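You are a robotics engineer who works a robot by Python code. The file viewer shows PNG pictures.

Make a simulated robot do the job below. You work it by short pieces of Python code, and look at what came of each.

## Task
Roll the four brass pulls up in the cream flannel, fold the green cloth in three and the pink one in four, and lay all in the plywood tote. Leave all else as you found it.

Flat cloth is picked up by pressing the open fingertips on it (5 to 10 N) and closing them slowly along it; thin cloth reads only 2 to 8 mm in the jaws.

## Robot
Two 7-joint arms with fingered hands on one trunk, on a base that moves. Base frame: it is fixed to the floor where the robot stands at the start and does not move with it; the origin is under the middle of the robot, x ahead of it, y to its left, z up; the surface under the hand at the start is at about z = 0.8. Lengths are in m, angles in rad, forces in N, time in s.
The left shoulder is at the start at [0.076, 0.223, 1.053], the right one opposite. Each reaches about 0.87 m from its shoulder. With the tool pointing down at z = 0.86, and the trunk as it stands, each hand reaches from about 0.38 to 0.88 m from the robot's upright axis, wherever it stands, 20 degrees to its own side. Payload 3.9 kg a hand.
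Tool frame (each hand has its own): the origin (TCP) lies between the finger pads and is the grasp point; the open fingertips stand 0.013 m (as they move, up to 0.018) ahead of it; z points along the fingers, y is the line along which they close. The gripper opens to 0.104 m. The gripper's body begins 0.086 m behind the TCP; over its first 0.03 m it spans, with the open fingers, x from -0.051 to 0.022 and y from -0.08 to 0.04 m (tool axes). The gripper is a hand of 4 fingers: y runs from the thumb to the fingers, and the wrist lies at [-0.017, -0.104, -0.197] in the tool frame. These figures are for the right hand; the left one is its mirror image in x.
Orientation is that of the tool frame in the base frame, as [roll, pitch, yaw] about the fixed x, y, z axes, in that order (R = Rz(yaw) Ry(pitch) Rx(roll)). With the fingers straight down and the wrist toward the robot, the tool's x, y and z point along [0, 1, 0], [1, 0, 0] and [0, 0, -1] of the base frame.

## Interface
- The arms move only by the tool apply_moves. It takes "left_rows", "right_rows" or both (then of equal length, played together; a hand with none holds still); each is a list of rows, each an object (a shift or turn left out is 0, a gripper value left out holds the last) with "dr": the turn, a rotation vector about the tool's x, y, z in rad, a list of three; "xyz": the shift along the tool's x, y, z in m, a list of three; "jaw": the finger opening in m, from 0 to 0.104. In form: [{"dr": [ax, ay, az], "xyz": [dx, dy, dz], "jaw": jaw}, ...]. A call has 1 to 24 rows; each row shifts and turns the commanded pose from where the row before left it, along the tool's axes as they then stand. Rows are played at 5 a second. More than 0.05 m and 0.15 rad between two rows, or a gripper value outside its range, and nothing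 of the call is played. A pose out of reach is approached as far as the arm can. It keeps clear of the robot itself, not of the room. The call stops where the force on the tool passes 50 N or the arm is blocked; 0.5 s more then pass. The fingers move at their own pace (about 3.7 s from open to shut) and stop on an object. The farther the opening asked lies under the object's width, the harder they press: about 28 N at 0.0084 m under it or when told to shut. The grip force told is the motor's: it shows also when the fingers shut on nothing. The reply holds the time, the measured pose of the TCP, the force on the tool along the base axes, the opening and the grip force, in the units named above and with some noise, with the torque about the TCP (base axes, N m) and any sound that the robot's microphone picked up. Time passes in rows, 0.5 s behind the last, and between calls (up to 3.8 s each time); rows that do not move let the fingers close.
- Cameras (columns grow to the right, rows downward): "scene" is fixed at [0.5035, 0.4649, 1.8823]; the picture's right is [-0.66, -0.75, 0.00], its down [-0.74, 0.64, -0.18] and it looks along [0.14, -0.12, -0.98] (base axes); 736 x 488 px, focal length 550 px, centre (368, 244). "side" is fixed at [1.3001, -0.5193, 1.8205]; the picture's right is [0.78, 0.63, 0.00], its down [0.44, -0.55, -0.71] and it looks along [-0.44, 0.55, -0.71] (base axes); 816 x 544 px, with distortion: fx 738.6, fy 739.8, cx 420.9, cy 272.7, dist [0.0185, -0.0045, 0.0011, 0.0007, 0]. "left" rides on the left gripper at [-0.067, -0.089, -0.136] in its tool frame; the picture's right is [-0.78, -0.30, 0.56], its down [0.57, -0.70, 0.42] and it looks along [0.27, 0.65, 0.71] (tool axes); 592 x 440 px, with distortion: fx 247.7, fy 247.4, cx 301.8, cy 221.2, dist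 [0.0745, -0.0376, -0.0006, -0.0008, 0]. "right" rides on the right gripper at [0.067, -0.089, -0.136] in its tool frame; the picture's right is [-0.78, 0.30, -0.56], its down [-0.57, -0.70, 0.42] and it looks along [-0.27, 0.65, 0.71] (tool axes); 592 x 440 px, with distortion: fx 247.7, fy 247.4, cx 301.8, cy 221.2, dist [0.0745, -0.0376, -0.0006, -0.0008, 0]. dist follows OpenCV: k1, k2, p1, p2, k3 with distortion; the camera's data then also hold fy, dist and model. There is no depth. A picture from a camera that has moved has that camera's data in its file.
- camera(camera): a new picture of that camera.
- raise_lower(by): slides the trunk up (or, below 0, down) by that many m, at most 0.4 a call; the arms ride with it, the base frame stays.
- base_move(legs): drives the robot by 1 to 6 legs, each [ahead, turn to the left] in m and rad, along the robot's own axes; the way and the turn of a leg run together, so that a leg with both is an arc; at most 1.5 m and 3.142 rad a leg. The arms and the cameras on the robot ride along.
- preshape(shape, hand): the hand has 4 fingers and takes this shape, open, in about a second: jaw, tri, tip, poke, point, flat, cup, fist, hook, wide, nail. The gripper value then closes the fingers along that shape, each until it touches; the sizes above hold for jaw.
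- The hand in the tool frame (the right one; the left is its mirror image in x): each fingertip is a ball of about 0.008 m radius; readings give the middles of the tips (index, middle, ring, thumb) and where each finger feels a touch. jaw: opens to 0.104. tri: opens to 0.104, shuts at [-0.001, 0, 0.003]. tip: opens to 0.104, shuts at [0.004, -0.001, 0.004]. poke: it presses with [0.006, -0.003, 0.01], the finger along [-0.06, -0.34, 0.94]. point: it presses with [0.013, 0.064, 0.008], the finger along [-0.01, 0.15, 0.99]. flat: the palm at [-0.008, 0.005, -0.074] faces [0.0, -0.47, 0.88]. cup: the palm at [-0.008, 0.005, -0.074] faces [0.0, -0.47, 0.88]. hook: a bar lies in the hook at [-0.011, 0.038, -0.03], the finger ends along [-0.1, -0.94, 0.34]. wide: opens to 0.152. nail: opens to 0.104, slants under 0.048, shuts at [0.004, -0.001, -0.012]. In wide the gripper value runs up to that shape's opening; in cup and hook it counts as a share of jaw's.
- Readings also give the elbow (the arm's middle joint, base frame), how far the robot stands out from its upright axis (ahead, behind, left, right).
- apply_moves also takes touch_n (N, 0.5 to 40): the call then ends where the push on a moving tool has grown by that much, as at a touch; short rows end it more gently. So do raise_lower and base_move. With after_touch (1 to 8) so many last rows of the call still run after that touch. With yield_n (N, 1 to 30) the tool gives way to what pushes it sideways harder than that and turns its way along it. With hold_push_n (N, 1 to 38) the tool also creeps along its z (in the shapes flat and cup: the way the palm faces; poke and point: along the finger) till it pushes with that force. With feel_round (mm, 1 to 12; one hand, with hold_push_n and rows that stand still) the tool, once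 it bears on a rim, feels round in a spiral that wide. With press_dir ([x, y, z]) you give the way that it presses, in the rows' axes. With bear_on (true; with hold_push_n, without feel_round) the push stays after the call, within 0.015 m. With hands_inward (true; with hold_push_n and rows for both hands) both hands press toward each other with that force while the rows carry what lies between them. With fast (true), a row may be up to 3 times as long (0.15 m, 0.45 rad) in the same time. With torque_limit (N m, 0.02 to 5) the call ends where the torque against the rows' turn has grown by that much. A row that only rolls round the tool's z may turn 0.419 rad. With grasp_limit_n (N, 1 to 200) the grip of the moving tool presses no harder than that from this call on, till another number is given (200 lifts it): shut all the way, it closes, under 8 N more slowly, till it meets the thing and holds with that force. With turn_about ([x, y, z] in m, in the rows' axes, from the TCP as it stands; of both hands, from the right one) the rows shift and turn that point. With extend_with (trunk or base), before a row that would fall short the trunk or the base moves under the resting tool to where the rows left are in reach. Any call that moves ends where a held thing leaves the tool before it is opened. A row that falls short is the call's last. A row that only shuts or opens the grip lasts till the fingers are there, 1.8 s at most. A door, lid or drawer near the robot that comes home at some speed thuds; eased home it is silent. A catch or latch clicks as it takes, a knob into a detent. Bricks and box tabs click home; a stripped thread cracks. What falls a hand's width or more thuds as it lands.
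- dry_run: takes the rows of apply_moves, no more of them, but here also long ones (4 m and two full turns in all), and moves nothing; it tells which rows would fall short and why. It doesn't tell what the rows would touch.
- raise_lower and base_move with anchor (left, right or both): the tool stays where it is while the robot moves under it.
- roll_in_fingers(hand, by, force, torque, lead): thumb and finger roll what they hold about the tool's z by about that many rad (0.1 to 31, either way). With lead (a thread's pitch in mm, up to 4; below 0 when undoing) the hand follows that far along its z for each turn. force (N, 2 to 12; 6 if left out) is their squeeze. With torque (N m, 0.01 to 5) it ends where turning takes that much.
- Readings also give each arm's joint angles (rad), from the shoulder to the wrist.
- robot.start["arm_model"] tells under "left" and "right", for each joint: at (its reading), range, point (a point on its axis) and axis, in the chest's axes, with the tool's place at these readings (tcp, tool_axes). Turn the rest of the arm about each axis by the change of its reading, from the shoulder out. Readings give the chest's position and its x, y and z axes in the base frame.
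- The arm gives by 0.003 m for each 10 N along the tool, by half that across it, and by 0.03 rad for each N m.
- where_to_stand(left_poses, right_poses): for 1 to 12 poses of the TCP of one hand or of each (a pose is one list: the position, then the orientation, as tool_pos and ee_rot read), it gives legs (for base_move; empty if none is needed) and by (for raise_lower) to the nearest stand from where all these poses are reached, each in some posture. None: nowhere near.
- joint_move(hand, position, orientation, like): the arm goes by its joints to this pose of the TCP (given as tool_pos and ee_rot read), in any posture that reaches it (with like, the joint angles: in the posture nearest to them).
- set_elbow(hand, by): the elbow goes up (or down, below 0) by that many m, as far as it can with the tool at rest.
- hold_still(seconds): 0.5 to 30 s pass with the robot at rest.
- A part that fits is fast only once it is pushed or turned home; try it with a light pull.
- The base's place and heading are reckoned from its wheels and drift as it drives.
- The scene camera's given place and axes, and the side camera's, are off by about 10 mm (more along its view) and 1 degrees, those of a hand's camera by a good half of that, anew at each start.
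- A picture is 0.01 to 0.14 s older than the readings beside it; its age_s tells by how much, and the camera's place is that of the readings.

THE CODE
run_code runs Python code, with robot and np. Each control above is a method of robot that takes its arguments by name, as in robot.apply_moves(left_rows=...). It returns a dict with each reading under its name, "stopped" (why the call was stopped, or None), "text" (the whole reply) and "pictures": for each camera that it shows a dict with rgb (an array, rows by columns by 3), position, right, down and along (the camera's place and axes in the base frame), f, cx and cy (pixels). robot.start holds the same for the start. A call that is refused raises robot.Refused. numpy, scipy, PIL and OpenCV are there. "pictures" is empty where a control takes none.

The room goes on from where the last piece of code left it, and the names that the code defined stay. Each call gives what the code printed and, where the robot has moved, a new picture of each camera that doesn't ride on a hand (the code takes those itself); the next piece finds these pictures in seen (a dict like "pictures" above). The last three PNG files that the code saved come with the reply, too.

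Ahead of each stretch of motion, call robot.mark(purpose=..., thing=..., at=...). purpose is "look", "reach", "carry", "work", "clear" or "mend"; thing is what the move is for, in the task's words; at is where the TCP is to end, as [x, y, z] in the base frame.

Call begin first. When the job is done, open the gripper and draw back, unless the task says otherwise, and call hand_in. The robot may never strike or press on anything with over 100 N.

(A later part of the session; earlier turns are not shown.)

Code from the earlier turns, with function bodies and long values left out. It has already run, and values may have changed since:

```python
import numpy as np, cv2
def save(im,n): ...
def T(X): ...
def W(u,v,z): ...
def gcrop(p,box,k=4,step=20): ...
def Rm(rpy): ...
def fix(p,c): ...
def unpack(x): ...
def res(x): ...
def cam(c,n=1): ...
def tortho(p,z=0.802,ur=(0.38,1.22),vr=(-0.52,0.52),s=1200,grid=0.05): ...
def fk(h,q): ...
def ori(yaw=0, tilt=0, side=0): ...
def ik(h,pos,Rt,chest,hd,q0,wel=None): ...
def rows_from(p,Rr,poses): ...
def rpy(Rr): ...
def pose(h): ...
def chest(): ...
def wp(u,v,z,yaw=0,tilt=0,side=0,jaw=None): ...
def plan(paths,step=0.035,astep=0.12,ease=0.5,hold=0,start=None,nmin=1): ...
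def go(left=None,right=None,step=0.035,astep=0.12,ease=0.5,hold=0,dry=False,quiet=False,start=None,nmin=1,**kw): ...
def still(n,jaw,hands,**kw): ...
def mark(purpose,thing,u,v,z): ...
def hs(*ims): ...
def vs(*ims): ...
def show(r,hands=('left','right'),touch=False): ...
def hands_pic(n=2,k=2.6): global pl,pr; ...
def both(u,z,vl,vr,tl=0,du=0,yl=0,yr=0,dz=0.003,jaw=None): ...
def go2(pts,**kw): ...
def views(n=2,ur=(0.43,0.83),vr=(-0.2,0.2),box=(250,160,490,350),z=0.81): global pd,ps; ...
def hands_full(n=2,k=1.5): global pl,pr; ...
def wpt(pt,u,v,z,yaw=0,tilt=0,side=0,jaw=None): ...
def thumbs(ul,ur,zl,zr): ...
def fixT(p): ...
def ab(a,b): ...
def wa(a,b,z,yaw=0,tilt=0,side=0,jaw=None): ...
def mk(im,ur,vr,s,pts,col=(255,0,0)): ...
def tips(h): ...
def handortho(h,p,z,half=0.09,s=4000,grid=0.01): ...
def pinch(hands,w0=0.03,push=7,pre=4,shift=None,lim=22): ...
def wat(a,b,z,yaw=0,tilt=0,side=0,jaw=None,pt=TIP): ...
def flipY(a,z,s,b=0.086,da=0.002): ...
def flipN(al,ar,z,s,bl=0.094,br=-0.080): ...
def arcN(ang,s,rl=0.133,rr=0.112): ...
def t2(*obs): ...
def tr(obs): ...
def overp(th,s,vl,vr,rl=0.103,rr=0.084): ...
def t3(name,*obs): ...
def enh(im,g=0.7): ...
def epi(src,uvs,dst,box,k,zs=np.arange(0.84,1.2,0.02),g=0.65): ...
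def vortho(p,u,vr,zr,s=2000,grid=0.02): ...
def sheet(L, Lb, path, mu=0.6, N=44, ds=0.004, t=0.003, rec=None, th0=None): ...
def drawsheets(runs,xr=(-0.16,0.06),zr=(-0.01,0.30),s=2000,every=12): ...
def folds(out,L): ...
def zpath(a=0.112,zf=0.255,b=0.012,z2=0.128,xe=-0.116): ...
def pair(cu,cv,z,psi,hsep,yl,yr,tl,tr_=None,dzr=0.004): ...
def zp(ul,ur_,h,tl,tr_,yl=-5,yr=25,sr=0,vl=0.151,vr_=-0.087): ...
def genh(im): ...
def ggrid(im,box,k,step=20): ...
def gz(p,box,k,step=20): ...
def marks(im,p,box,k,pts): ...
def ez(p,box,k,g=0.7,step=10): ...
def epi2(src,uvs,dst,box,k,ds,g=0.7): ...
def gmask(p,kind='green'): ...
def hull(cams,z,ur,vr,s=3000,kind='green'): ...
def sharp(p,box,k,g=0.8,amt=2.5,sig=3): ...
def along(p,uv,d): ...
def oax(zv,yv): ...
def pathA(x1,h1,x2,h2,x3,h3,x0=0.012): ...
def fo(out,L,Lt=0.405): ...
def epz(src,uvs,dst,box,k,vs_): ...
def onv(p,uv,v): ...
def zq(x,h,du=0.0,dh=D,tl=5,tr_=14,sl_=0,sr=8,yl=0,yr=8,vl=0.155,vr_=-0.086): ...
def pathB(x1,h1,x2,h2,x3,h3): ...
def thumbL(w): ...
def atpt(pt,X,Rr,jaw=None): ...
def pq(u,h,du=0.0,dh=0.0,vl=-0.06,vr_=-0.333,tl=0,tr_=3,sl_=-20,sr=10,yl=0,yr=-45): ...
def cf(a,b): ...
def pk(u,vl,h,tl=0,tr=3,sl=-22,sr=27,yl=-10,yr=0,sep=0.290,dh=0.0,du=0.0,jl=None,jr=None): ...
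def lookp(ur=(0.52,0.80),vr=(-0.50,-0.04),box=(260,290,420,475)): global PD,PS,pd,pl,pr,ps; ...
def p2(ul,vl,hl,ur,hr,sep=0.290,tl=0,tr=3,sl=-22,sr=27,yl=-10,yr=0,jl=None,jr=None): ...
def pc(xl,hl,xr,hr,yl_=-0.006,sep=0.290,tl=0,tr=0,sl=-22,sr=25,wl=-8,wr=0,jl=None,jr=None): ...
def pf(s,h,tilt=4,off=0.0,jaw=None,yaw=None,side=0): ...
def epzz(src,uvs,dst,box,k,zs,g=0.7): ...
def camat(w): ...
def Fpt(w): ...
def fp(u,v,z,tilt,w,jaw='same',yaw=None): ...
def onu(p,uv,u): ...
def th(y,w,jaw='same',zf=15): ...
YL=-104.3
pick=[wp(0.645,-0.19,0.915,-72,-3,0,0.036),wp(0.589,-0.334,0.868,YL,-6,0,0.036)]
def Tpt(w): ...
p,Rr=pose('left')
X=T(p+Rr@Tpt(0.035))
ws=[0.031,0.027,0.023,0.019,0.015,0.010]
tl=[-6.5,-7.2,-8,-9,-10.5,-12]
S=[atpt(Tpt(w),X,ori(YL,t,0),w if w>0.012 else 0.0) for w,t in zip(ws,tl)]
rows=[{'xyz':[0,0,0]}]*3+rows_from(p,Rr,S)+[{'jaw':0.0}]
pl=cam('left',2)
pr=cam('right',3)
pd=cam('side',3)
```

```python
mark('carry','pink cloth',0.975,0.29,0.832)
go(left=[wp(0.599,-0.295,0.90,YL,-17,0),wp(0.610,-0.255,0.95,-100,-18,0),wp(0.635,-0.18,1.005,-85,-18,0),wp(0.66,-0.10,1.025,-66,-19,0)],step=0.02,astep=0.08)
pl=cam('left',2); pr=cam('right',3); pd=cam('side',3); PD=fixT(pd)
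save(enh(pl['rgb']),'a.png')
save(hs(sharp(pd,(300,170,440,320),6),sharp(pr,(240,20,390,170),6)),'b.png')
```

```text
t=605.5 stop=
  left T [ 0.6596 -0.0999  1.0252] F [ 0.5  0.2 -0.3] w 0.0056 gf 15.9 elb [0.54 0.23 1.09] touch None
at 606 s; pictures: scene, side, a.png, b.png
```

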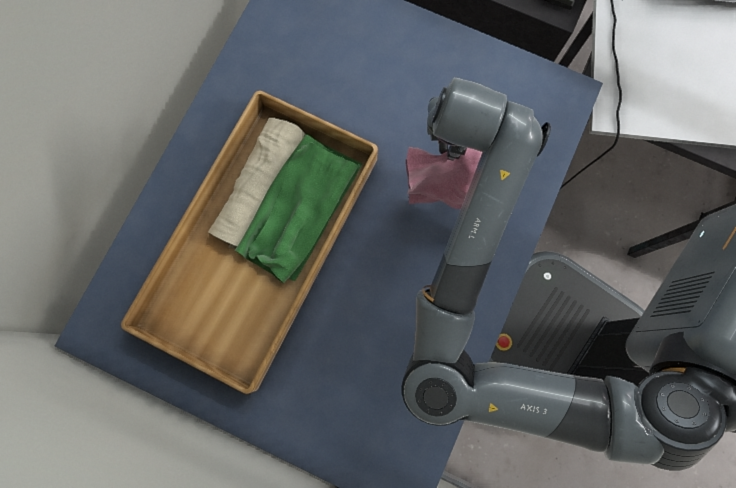

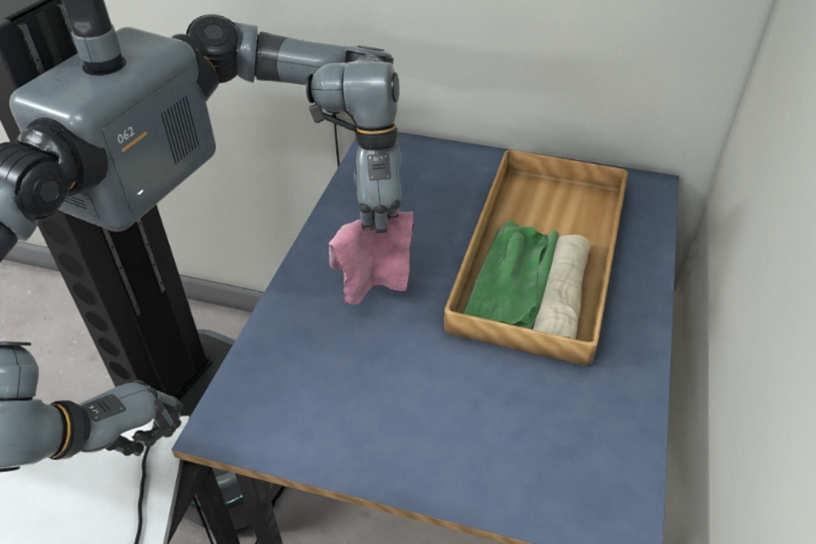

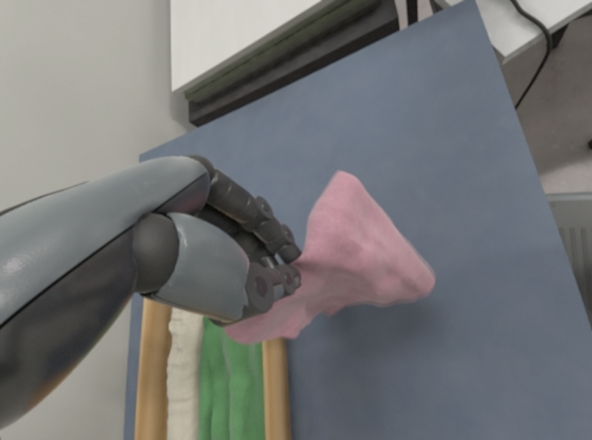

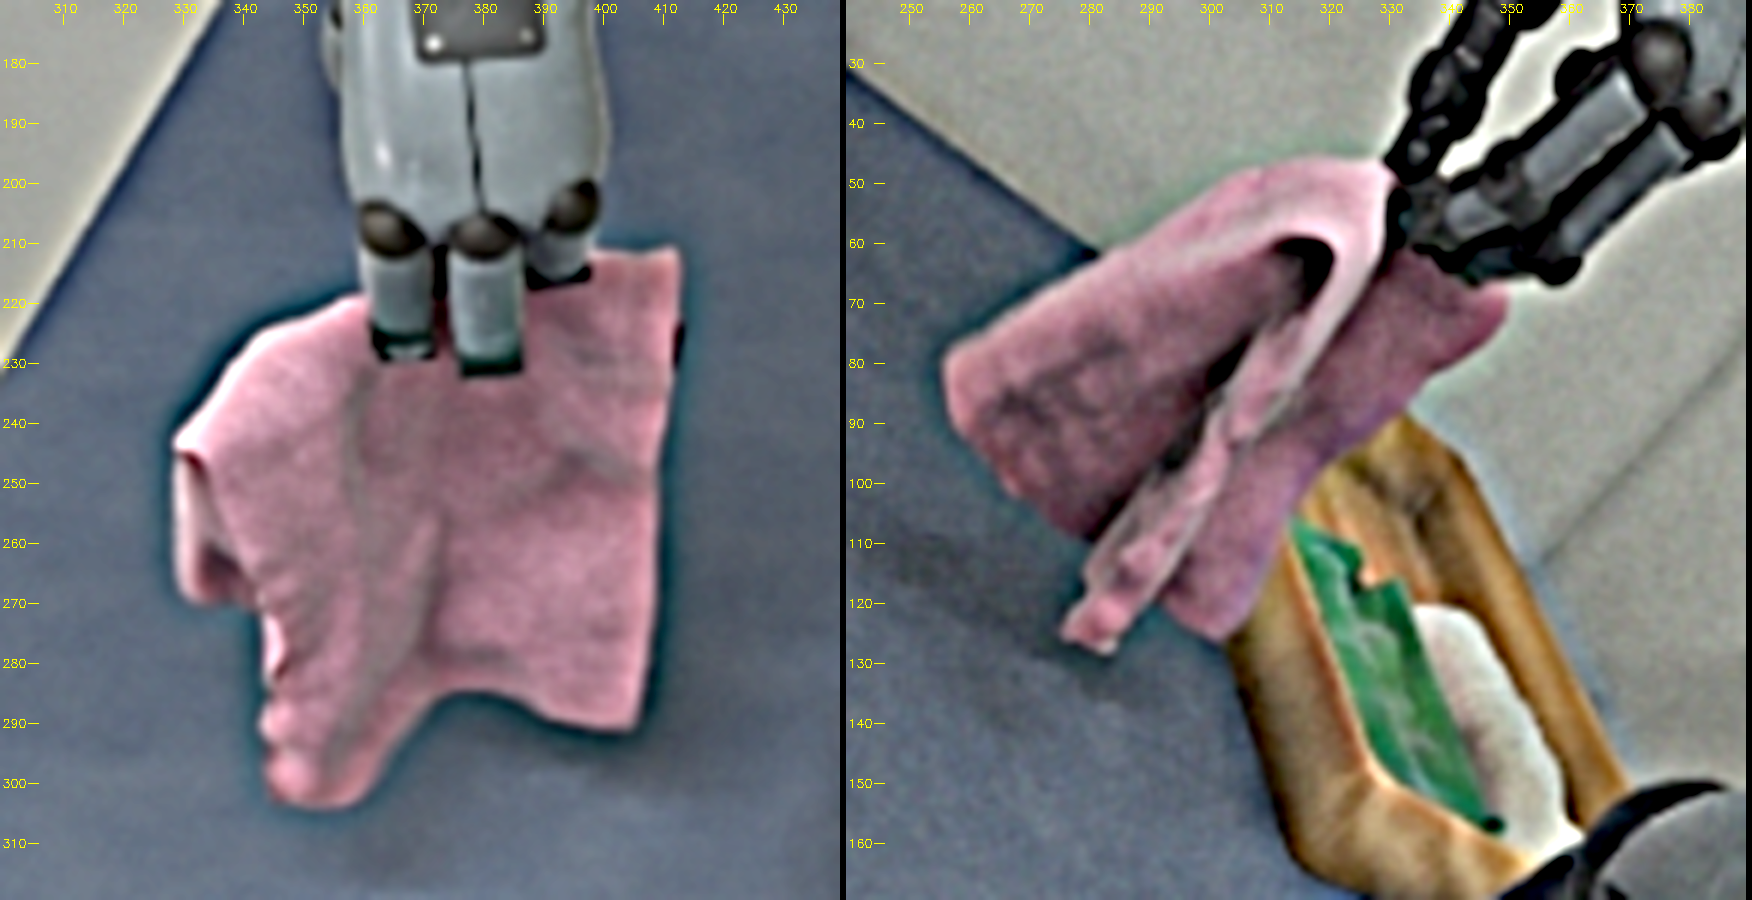

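```python
p,Rr=pose('left'); R0=ori(-66,0,0)
def rel(X): return (R0.T@(W(*X)-p)).round(3)
for n,o in [('leadspine',((PD,(348,302)),(pr,(279,127)))),('trailspine',((PD,(331,267)),(pr,(257,85)))),('farlow',((PD,(405,290)),(pr,(302,126)))),('fartop',((PD,(412,212)),(pr,(349,68)))),('spinetop',((PD,(329,244)),(pr,(318,55))))]:
    X=t3(n,*o); print('   rel (x left,y ahead,z down)',rel(X))
X=t3('trail',(pl,(434,280)),(pr,(257,82))); print(rel(X))
X=t3('top',(pl,(343,172)),(PD,(329,244))); print(rel(X))
```

```text
leadspine [ 0.6299 -0.1537  0.8623] [0.0027 0.0027]
   rel (x left,y ahead,z down) [-0.049  0.037  0.163]
trailspine [ 0.5737 -0.0919  0.8831] [0.0029 0.0029]
   rel (x left,y ahead,z down) [-0.075 -0.042  0.142]
farlow [ 0.7143 -0.0875  0.8563] [0.0008 0.0008]
   rel (x left,y ahead,z down) [0.055 0.011 0.169]
fartop [ 0.7251 -0.0656  1.0167] [0.0067 0.0067]
   rel (x left,y ahead,z down) [ 0.074 -0.005  0.008]
spinetop [ 0.6101 -0.1642  1.0104] [0.0009 0.0009]
   rel (x left,y ahead,z down) [-0.071  0.039  0.015]
trail [ 0.5703 -0.0834  0.8876] [0.0012 0.0012]
[-0.075 -0.051  0.138]
top [ 0.6133 -0.1671  1.0129] [0.0014 0.0014]
[-0.07   0.043  0.012]
at 606 s; pictures: none, as the robot has not moved
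```

```python
c1=[wp(0.695,0.03,1.033,-40,-21,0),wp(0.724,0.17,1.022,-16,-25,0),wp(0.740,0.262,0.998,-5,-25,0),wp(0.748,0.289,0.980,-3,-25,0)]
c2=[wp(0.81,0.291,0.963,-3,-25,0),wp(0.87,0.291,0.935,-3,-19,0),wp(0.92,0.291,0.900,-3,-9,0),wp(0.96,0.291,0.868,-3,1,0),wp(0.988,0.291,0.835,-3,8,0)]
d=go(left=c1+c2+[wp(1.0,0.291,0.84,-3,10,0)],dry=True)
if 'every row' in d['text']:
    mark('carry','pink cloth',0.988,0.291,0.835)
    go(left=c1,step=0.028,astep=0.085)
    pl=cam('left',2); pr=cam('right',3); pd=cam('side',3); PD=fixT(pd)
    save(enh(pl['rgb']),'a.png')
    save(hs(sharp(pd,(400,30,560,220),5),sharp(pr,(260,0,380,130),7)),'b.png')
```

```text
DRY 24 rows: every row is in reach
left fingertips at the last pose, as now bent (base frame): [[0.825, 0.651, 0.837], [0.816, 0.667, 0.838], [0.785, 0.677, 0.902], [0.809, 0.651, 0.838]]
t=611.6 stop=
  left T [0.7479 0.2889 0.9782] F [ 2.  -1.   0.1] w 0.0056 gf 15.9 elb [0.41 0.41 1.12] touch None
at 613 s; pictures: scene, side, a.png, b.png
```

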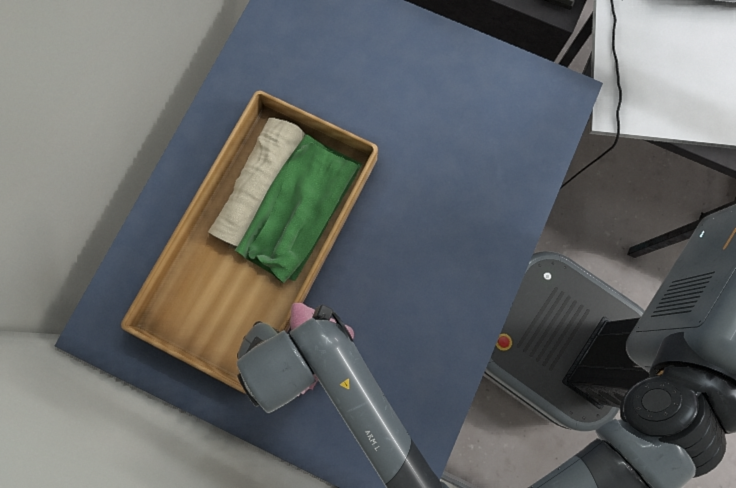

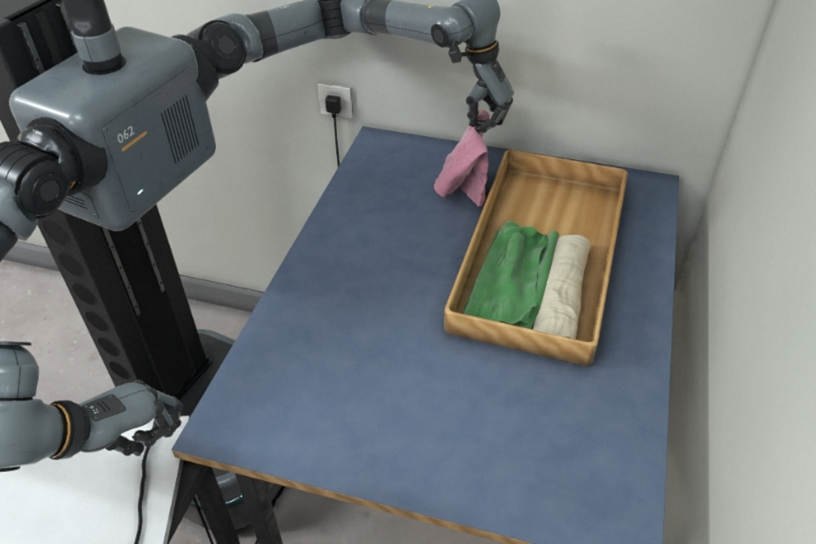

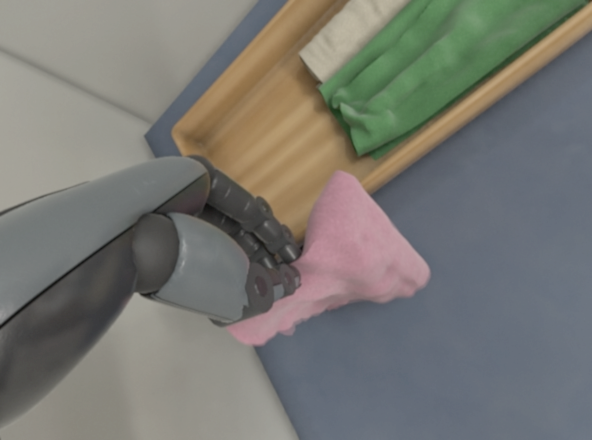

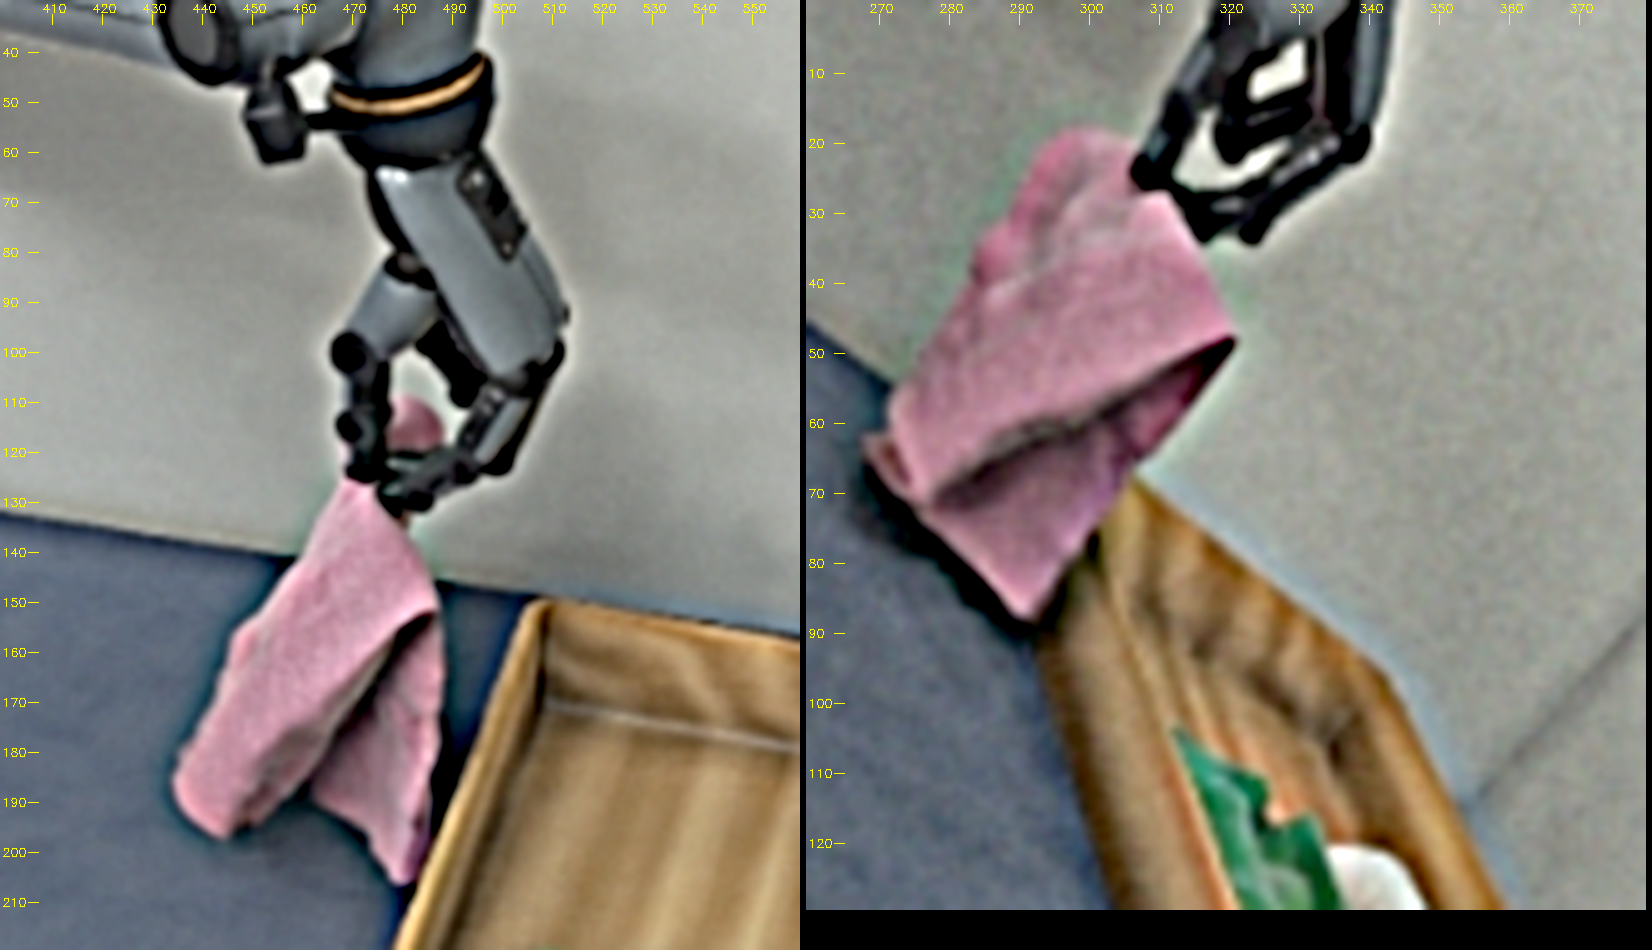

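```python
mark('carry','pink cloth',0.988,0.291,0.835)
go(left=c2[:3],step=0.016,astep=0.06)
pl=cam('left',2); pr=cam('right',3); pd=cam('side',3); PD=fixT(pd); ps=cam('scene',3); PS=fixT(ps)
save(enh(pl['rgb']),'a.png')
save(hs(sharp(pd,(460,90,620,250),5),sharp(ps,(170,260,330,420),5)),'b.png')
save(tortho(pl,0.865,(0.72,1.0),(0.14,0.44),3000,0.02),'c.png')
```

```text
t=615.9 stop=
  left T [0.9207 0.2904 0.9005] F [ 0.9 -0.3  0.1] w 0.0056 gf 15.7 elb [0.5  0.32 1.07] touch None
at 616 s; pictures: scene, side, a.png, b.png, c.png
```

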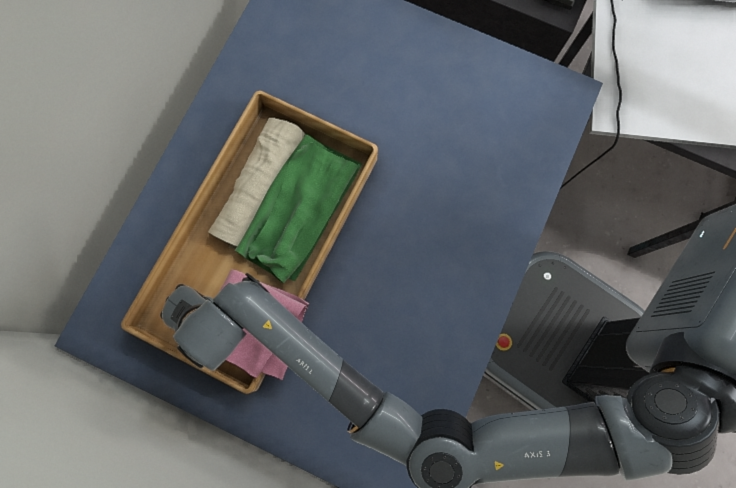

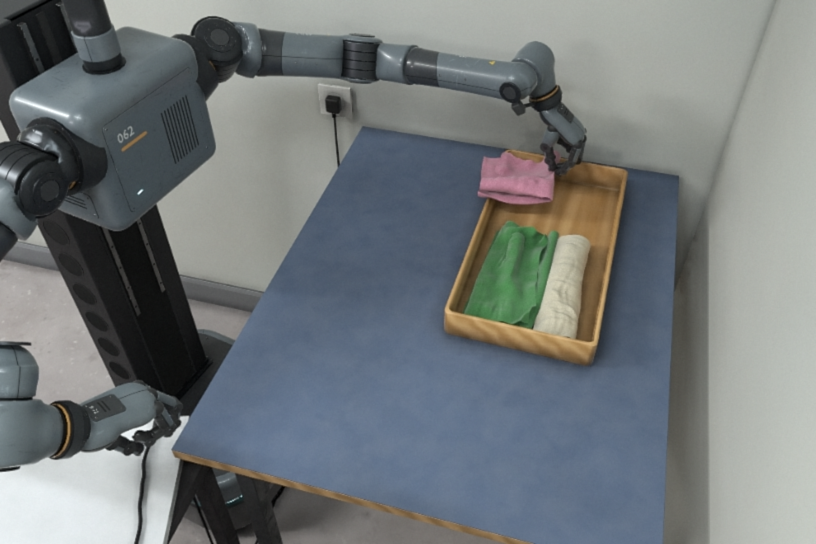

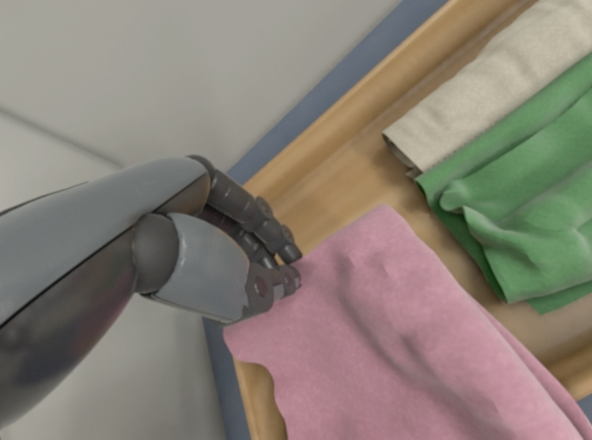

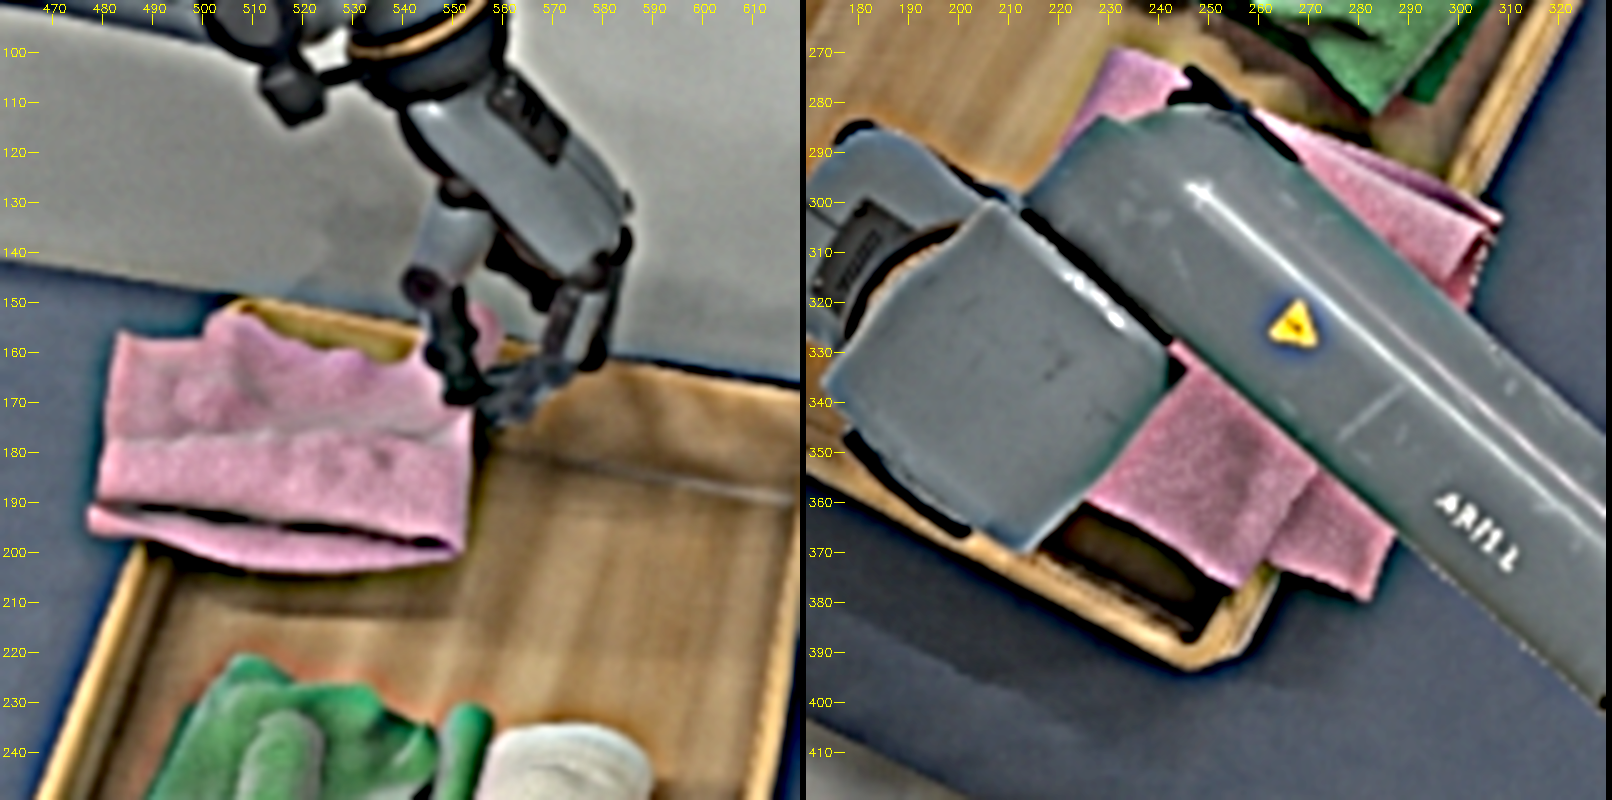

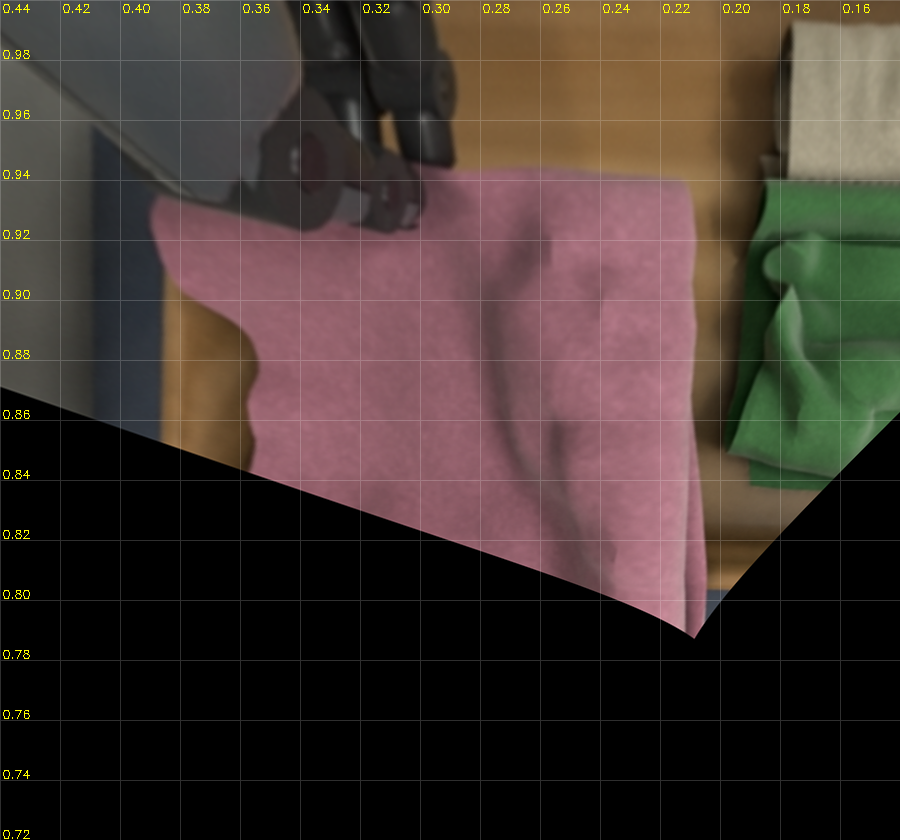

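```python
pd=cam('side',5); PD=fixT(pd); ps=cam('scene',5); PS=fixT(ps); pr=cam('right',4); pl=cam('left',4)
save(hs(ez(pd,(470,140,570,215),9,0.7),ez(ps,(215,290,320,395),7,0.7)),'a.png')
save(ez(pr,(280,40,360,120),12,0.7),'b.png')
save(sharp(pl,(200,190,592,440),3),'c.png')
t3('outcorner',(PS,(283,379)),(PD,(483,156))); t3('topcorner',(PS,(256,377)),(PD,(505,152)))
t3('spine low',(PS,(308,303)),(PD,(477.5,194))); t3('spine up',(PS,(303,306)),(PD,(480,189)))
```

```text
outcorner [0.7627 0.3449 0.8624] [0.0004 0.0004]
topcorner [0.8069 0.3616 0.8703] [0.0004 0.0004]
spine low [0.7821 0.2062 0.867 ] [0.0006 0.0006]
spine up [0.7859 0.2148 0.8745] [0.0015 0.0015]
at 616 s; pictures: a.png, b.png, c.png
```

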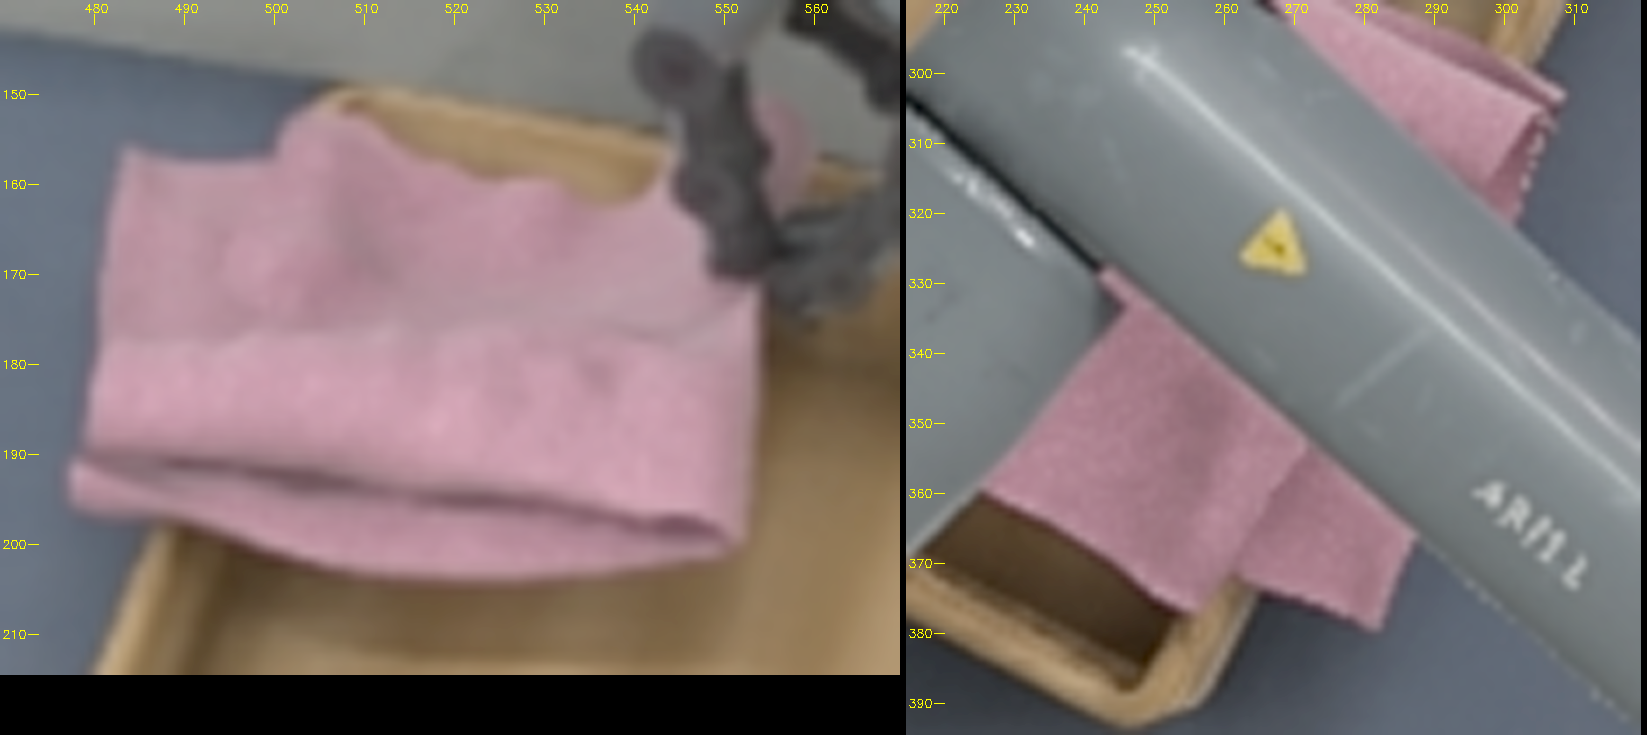

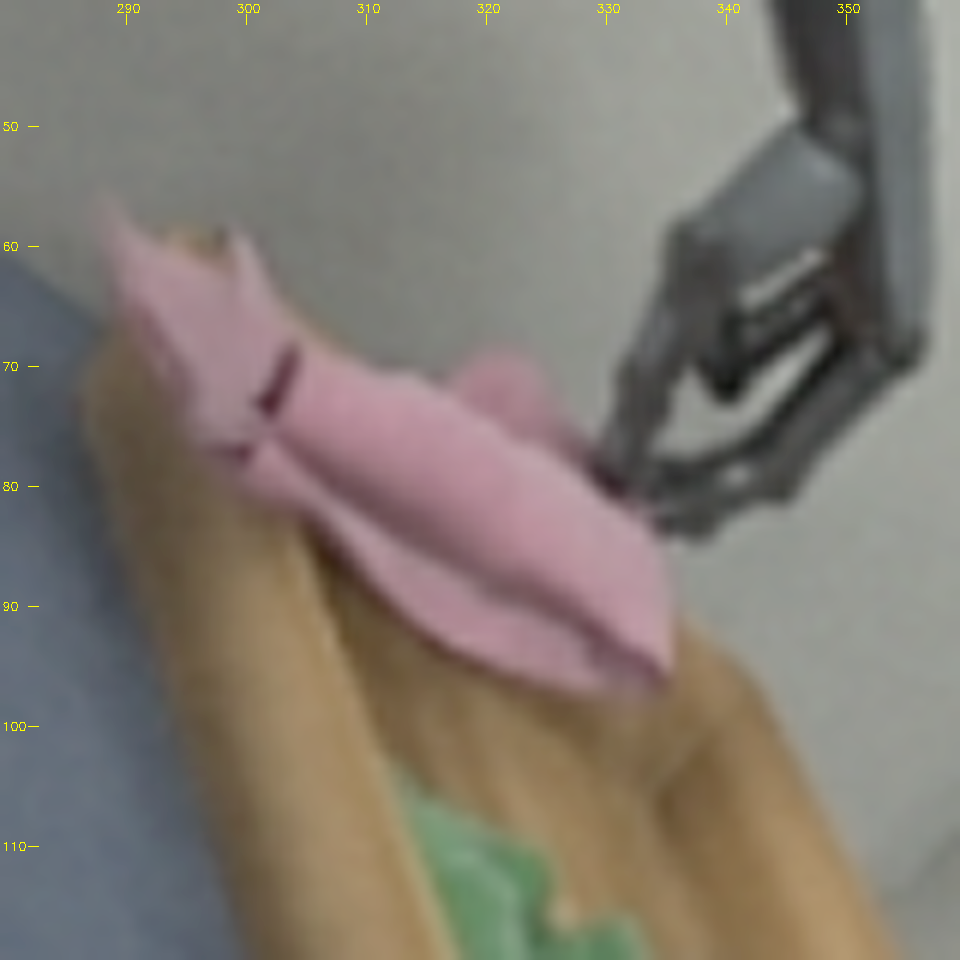

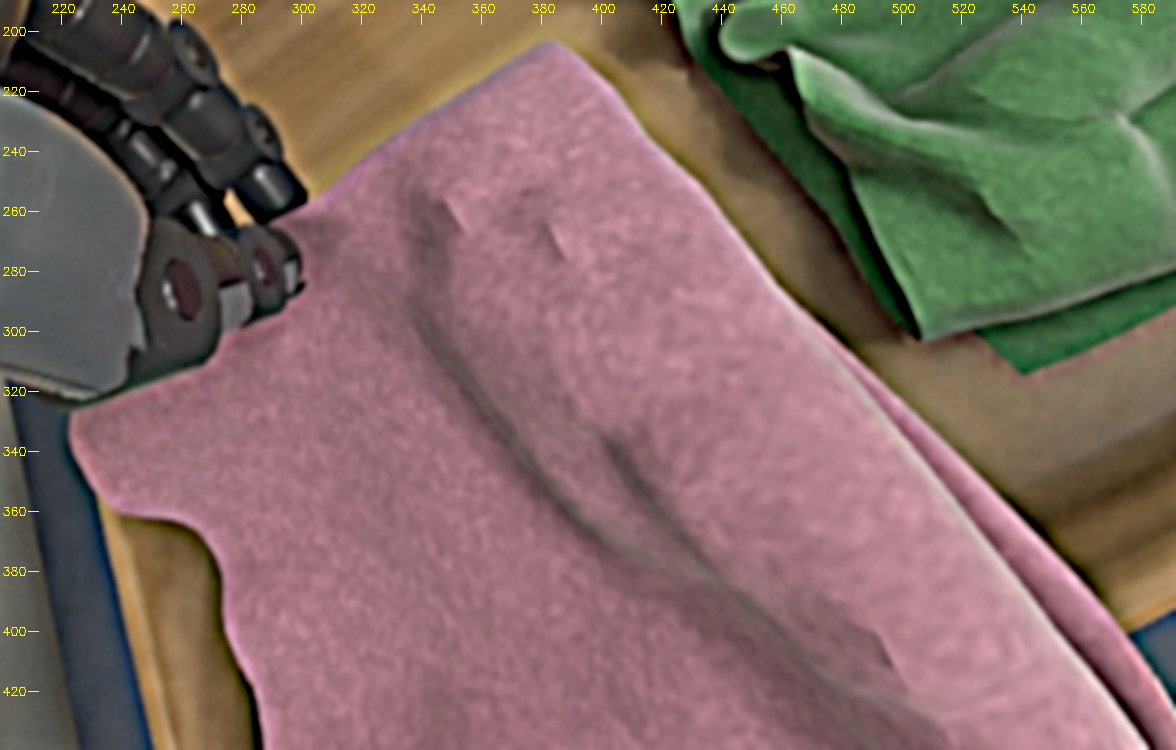

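```python
c3=[wp(0.958,0.292,0.871,-2,0,0),wp(0.980,0.292,0.850,-1,5,0),wp(0.994,0.292,0.830,-1,8,0)]
d=go(left=c3,dry=True)
if 'every row' in d['text']:
    mark('carry','pink cloth',0.994,0.292,0.830)
    go(left=c3,step=0.013,astep=0.06,hold=1)
print(tips('left'))
pl=cam('left',2); pr=cam('right',3); pd=cam('side',3); PD=fixT(pd); ps=cam('scene',3); PS=fixT(ps)
save(enh(pl['rgb']),'a.png')
save(hs(sharp(pd,(480,110,640,250),6),sharp(ps,(150,250,310,400),5)),'b.png')
```

```text
DRY 4 rows: every row is in reach
left fingertips at the last pose, as now bent (base frame): [[0.818, 0.651, 0.827], [0.808, 0.667, 0.828], [0.779, 0.676, 0.893], [0.801, 0.65, 0.828]]
t=618.4 stop=
  left T [0.9941 0.2925 0.8295] F [-0.4  0.4 -0.2] w 0.0056 gf 16.0 elb [0.52 0.27 1.04] touch None
[[1.0055 0.284  0.8273]
 [1.0043 0.3034 0.8278]
 [0.9807 0.3235 0.8938]
 [0.99   0.2914 0.8272]]
at 618 s; pictures: scene, side, a.png, b.png
```

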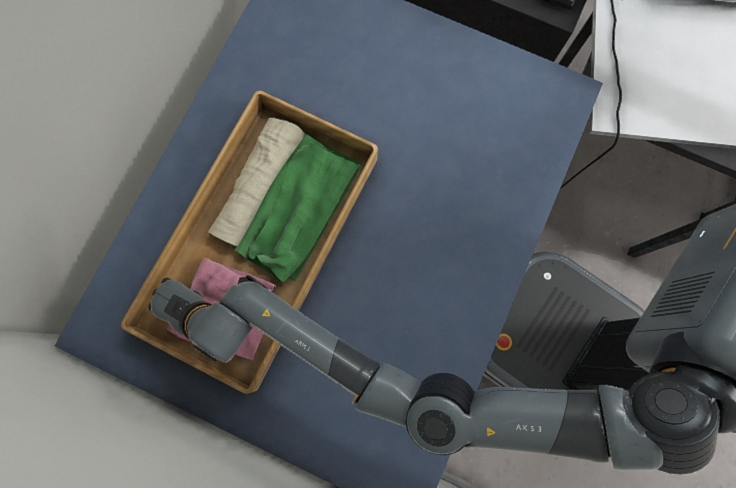

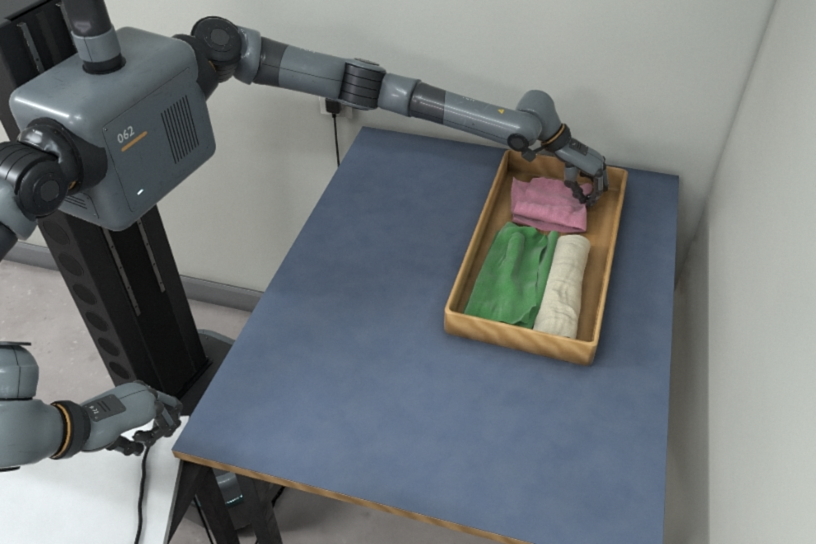

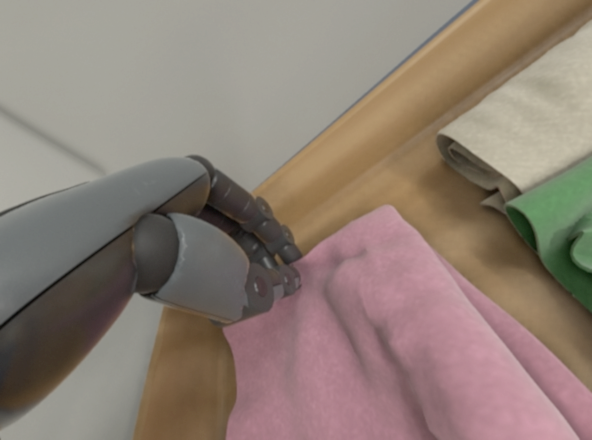

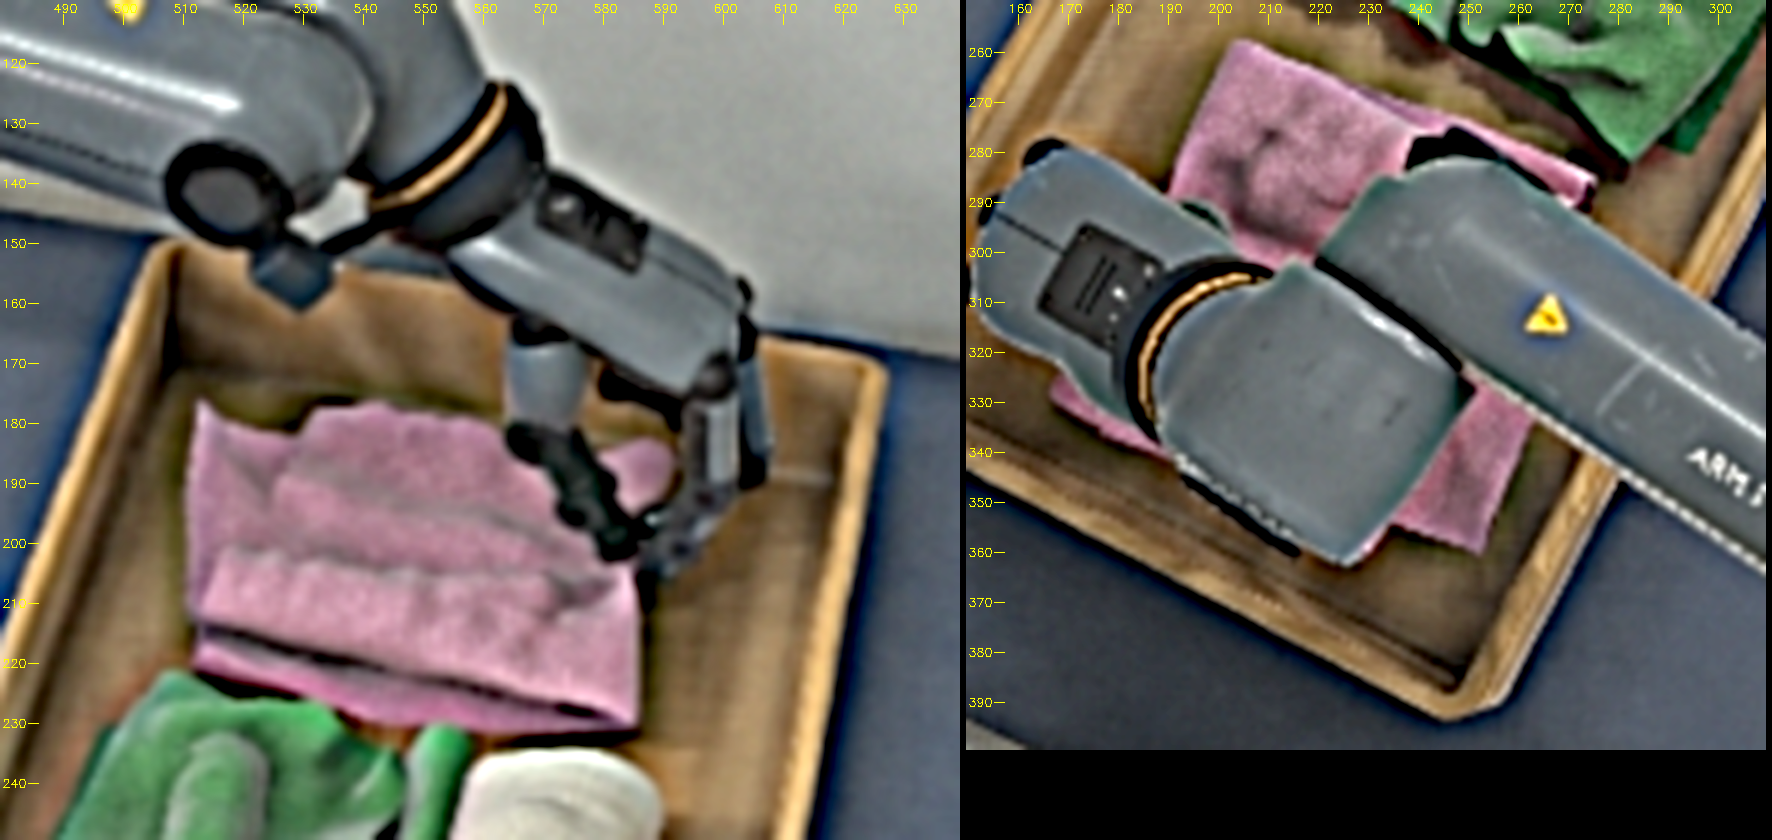

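```python
mark('clear','pink cloth',0.94,0.30,0.93)
r=show(robot.apply_moves(left_rows=[{'jaw':0.014},{'jaw':0.028}]),('left',))
up=[wp(0.996,0.292,0.845,-1,10,0,0.028),wp(0.985,0.296,0.885,0,8,0),wp(0.935,0.315,0.935,5,-4,0)]
d=go(left=up,dry=True)
if 'every row' in d['text']: go(left=up,step=[0.012,0.02,0.03],astep=0.08)
pl=cam('left',3); pr=cam('right',3); pd=cam('side',4); PD=fixT(pd); ps=cam('scene',3); PS=fixT(ps)
save(sharp(pl,(200,120,592,440),3),'a.png')
save(hs(sharp(pd,(480,130,640,250),7),sharp(ps,(150,250,310,400),5)),'b.png')
```

```text
t=620.0 stop=
  left T [0.9939 0.2927 0.8296] F [-0.3  0.4 -0.1] w 0.0255 gf 0.1 elb [0.52 0.27 1.04] touch None
DRY 5 rows: every row is in reach
left fingertips at the last pose, as now bent (base frame): [[0.764, 0.653, 0.929], [0.755, 0.671, 0.929], [0.724, 0.676, 0.989], [0.721, 0.642, 0.934]]
t=622.2 stop=
  left T [0.9349 0.3145 0.935 ] F [ 0.6 -0.3  0.1] w 0.0255 gf 0.1 elb [0.5  0.32 1.08] touch None
at 622 s; pictures: scene, side, a.png, b.png
```

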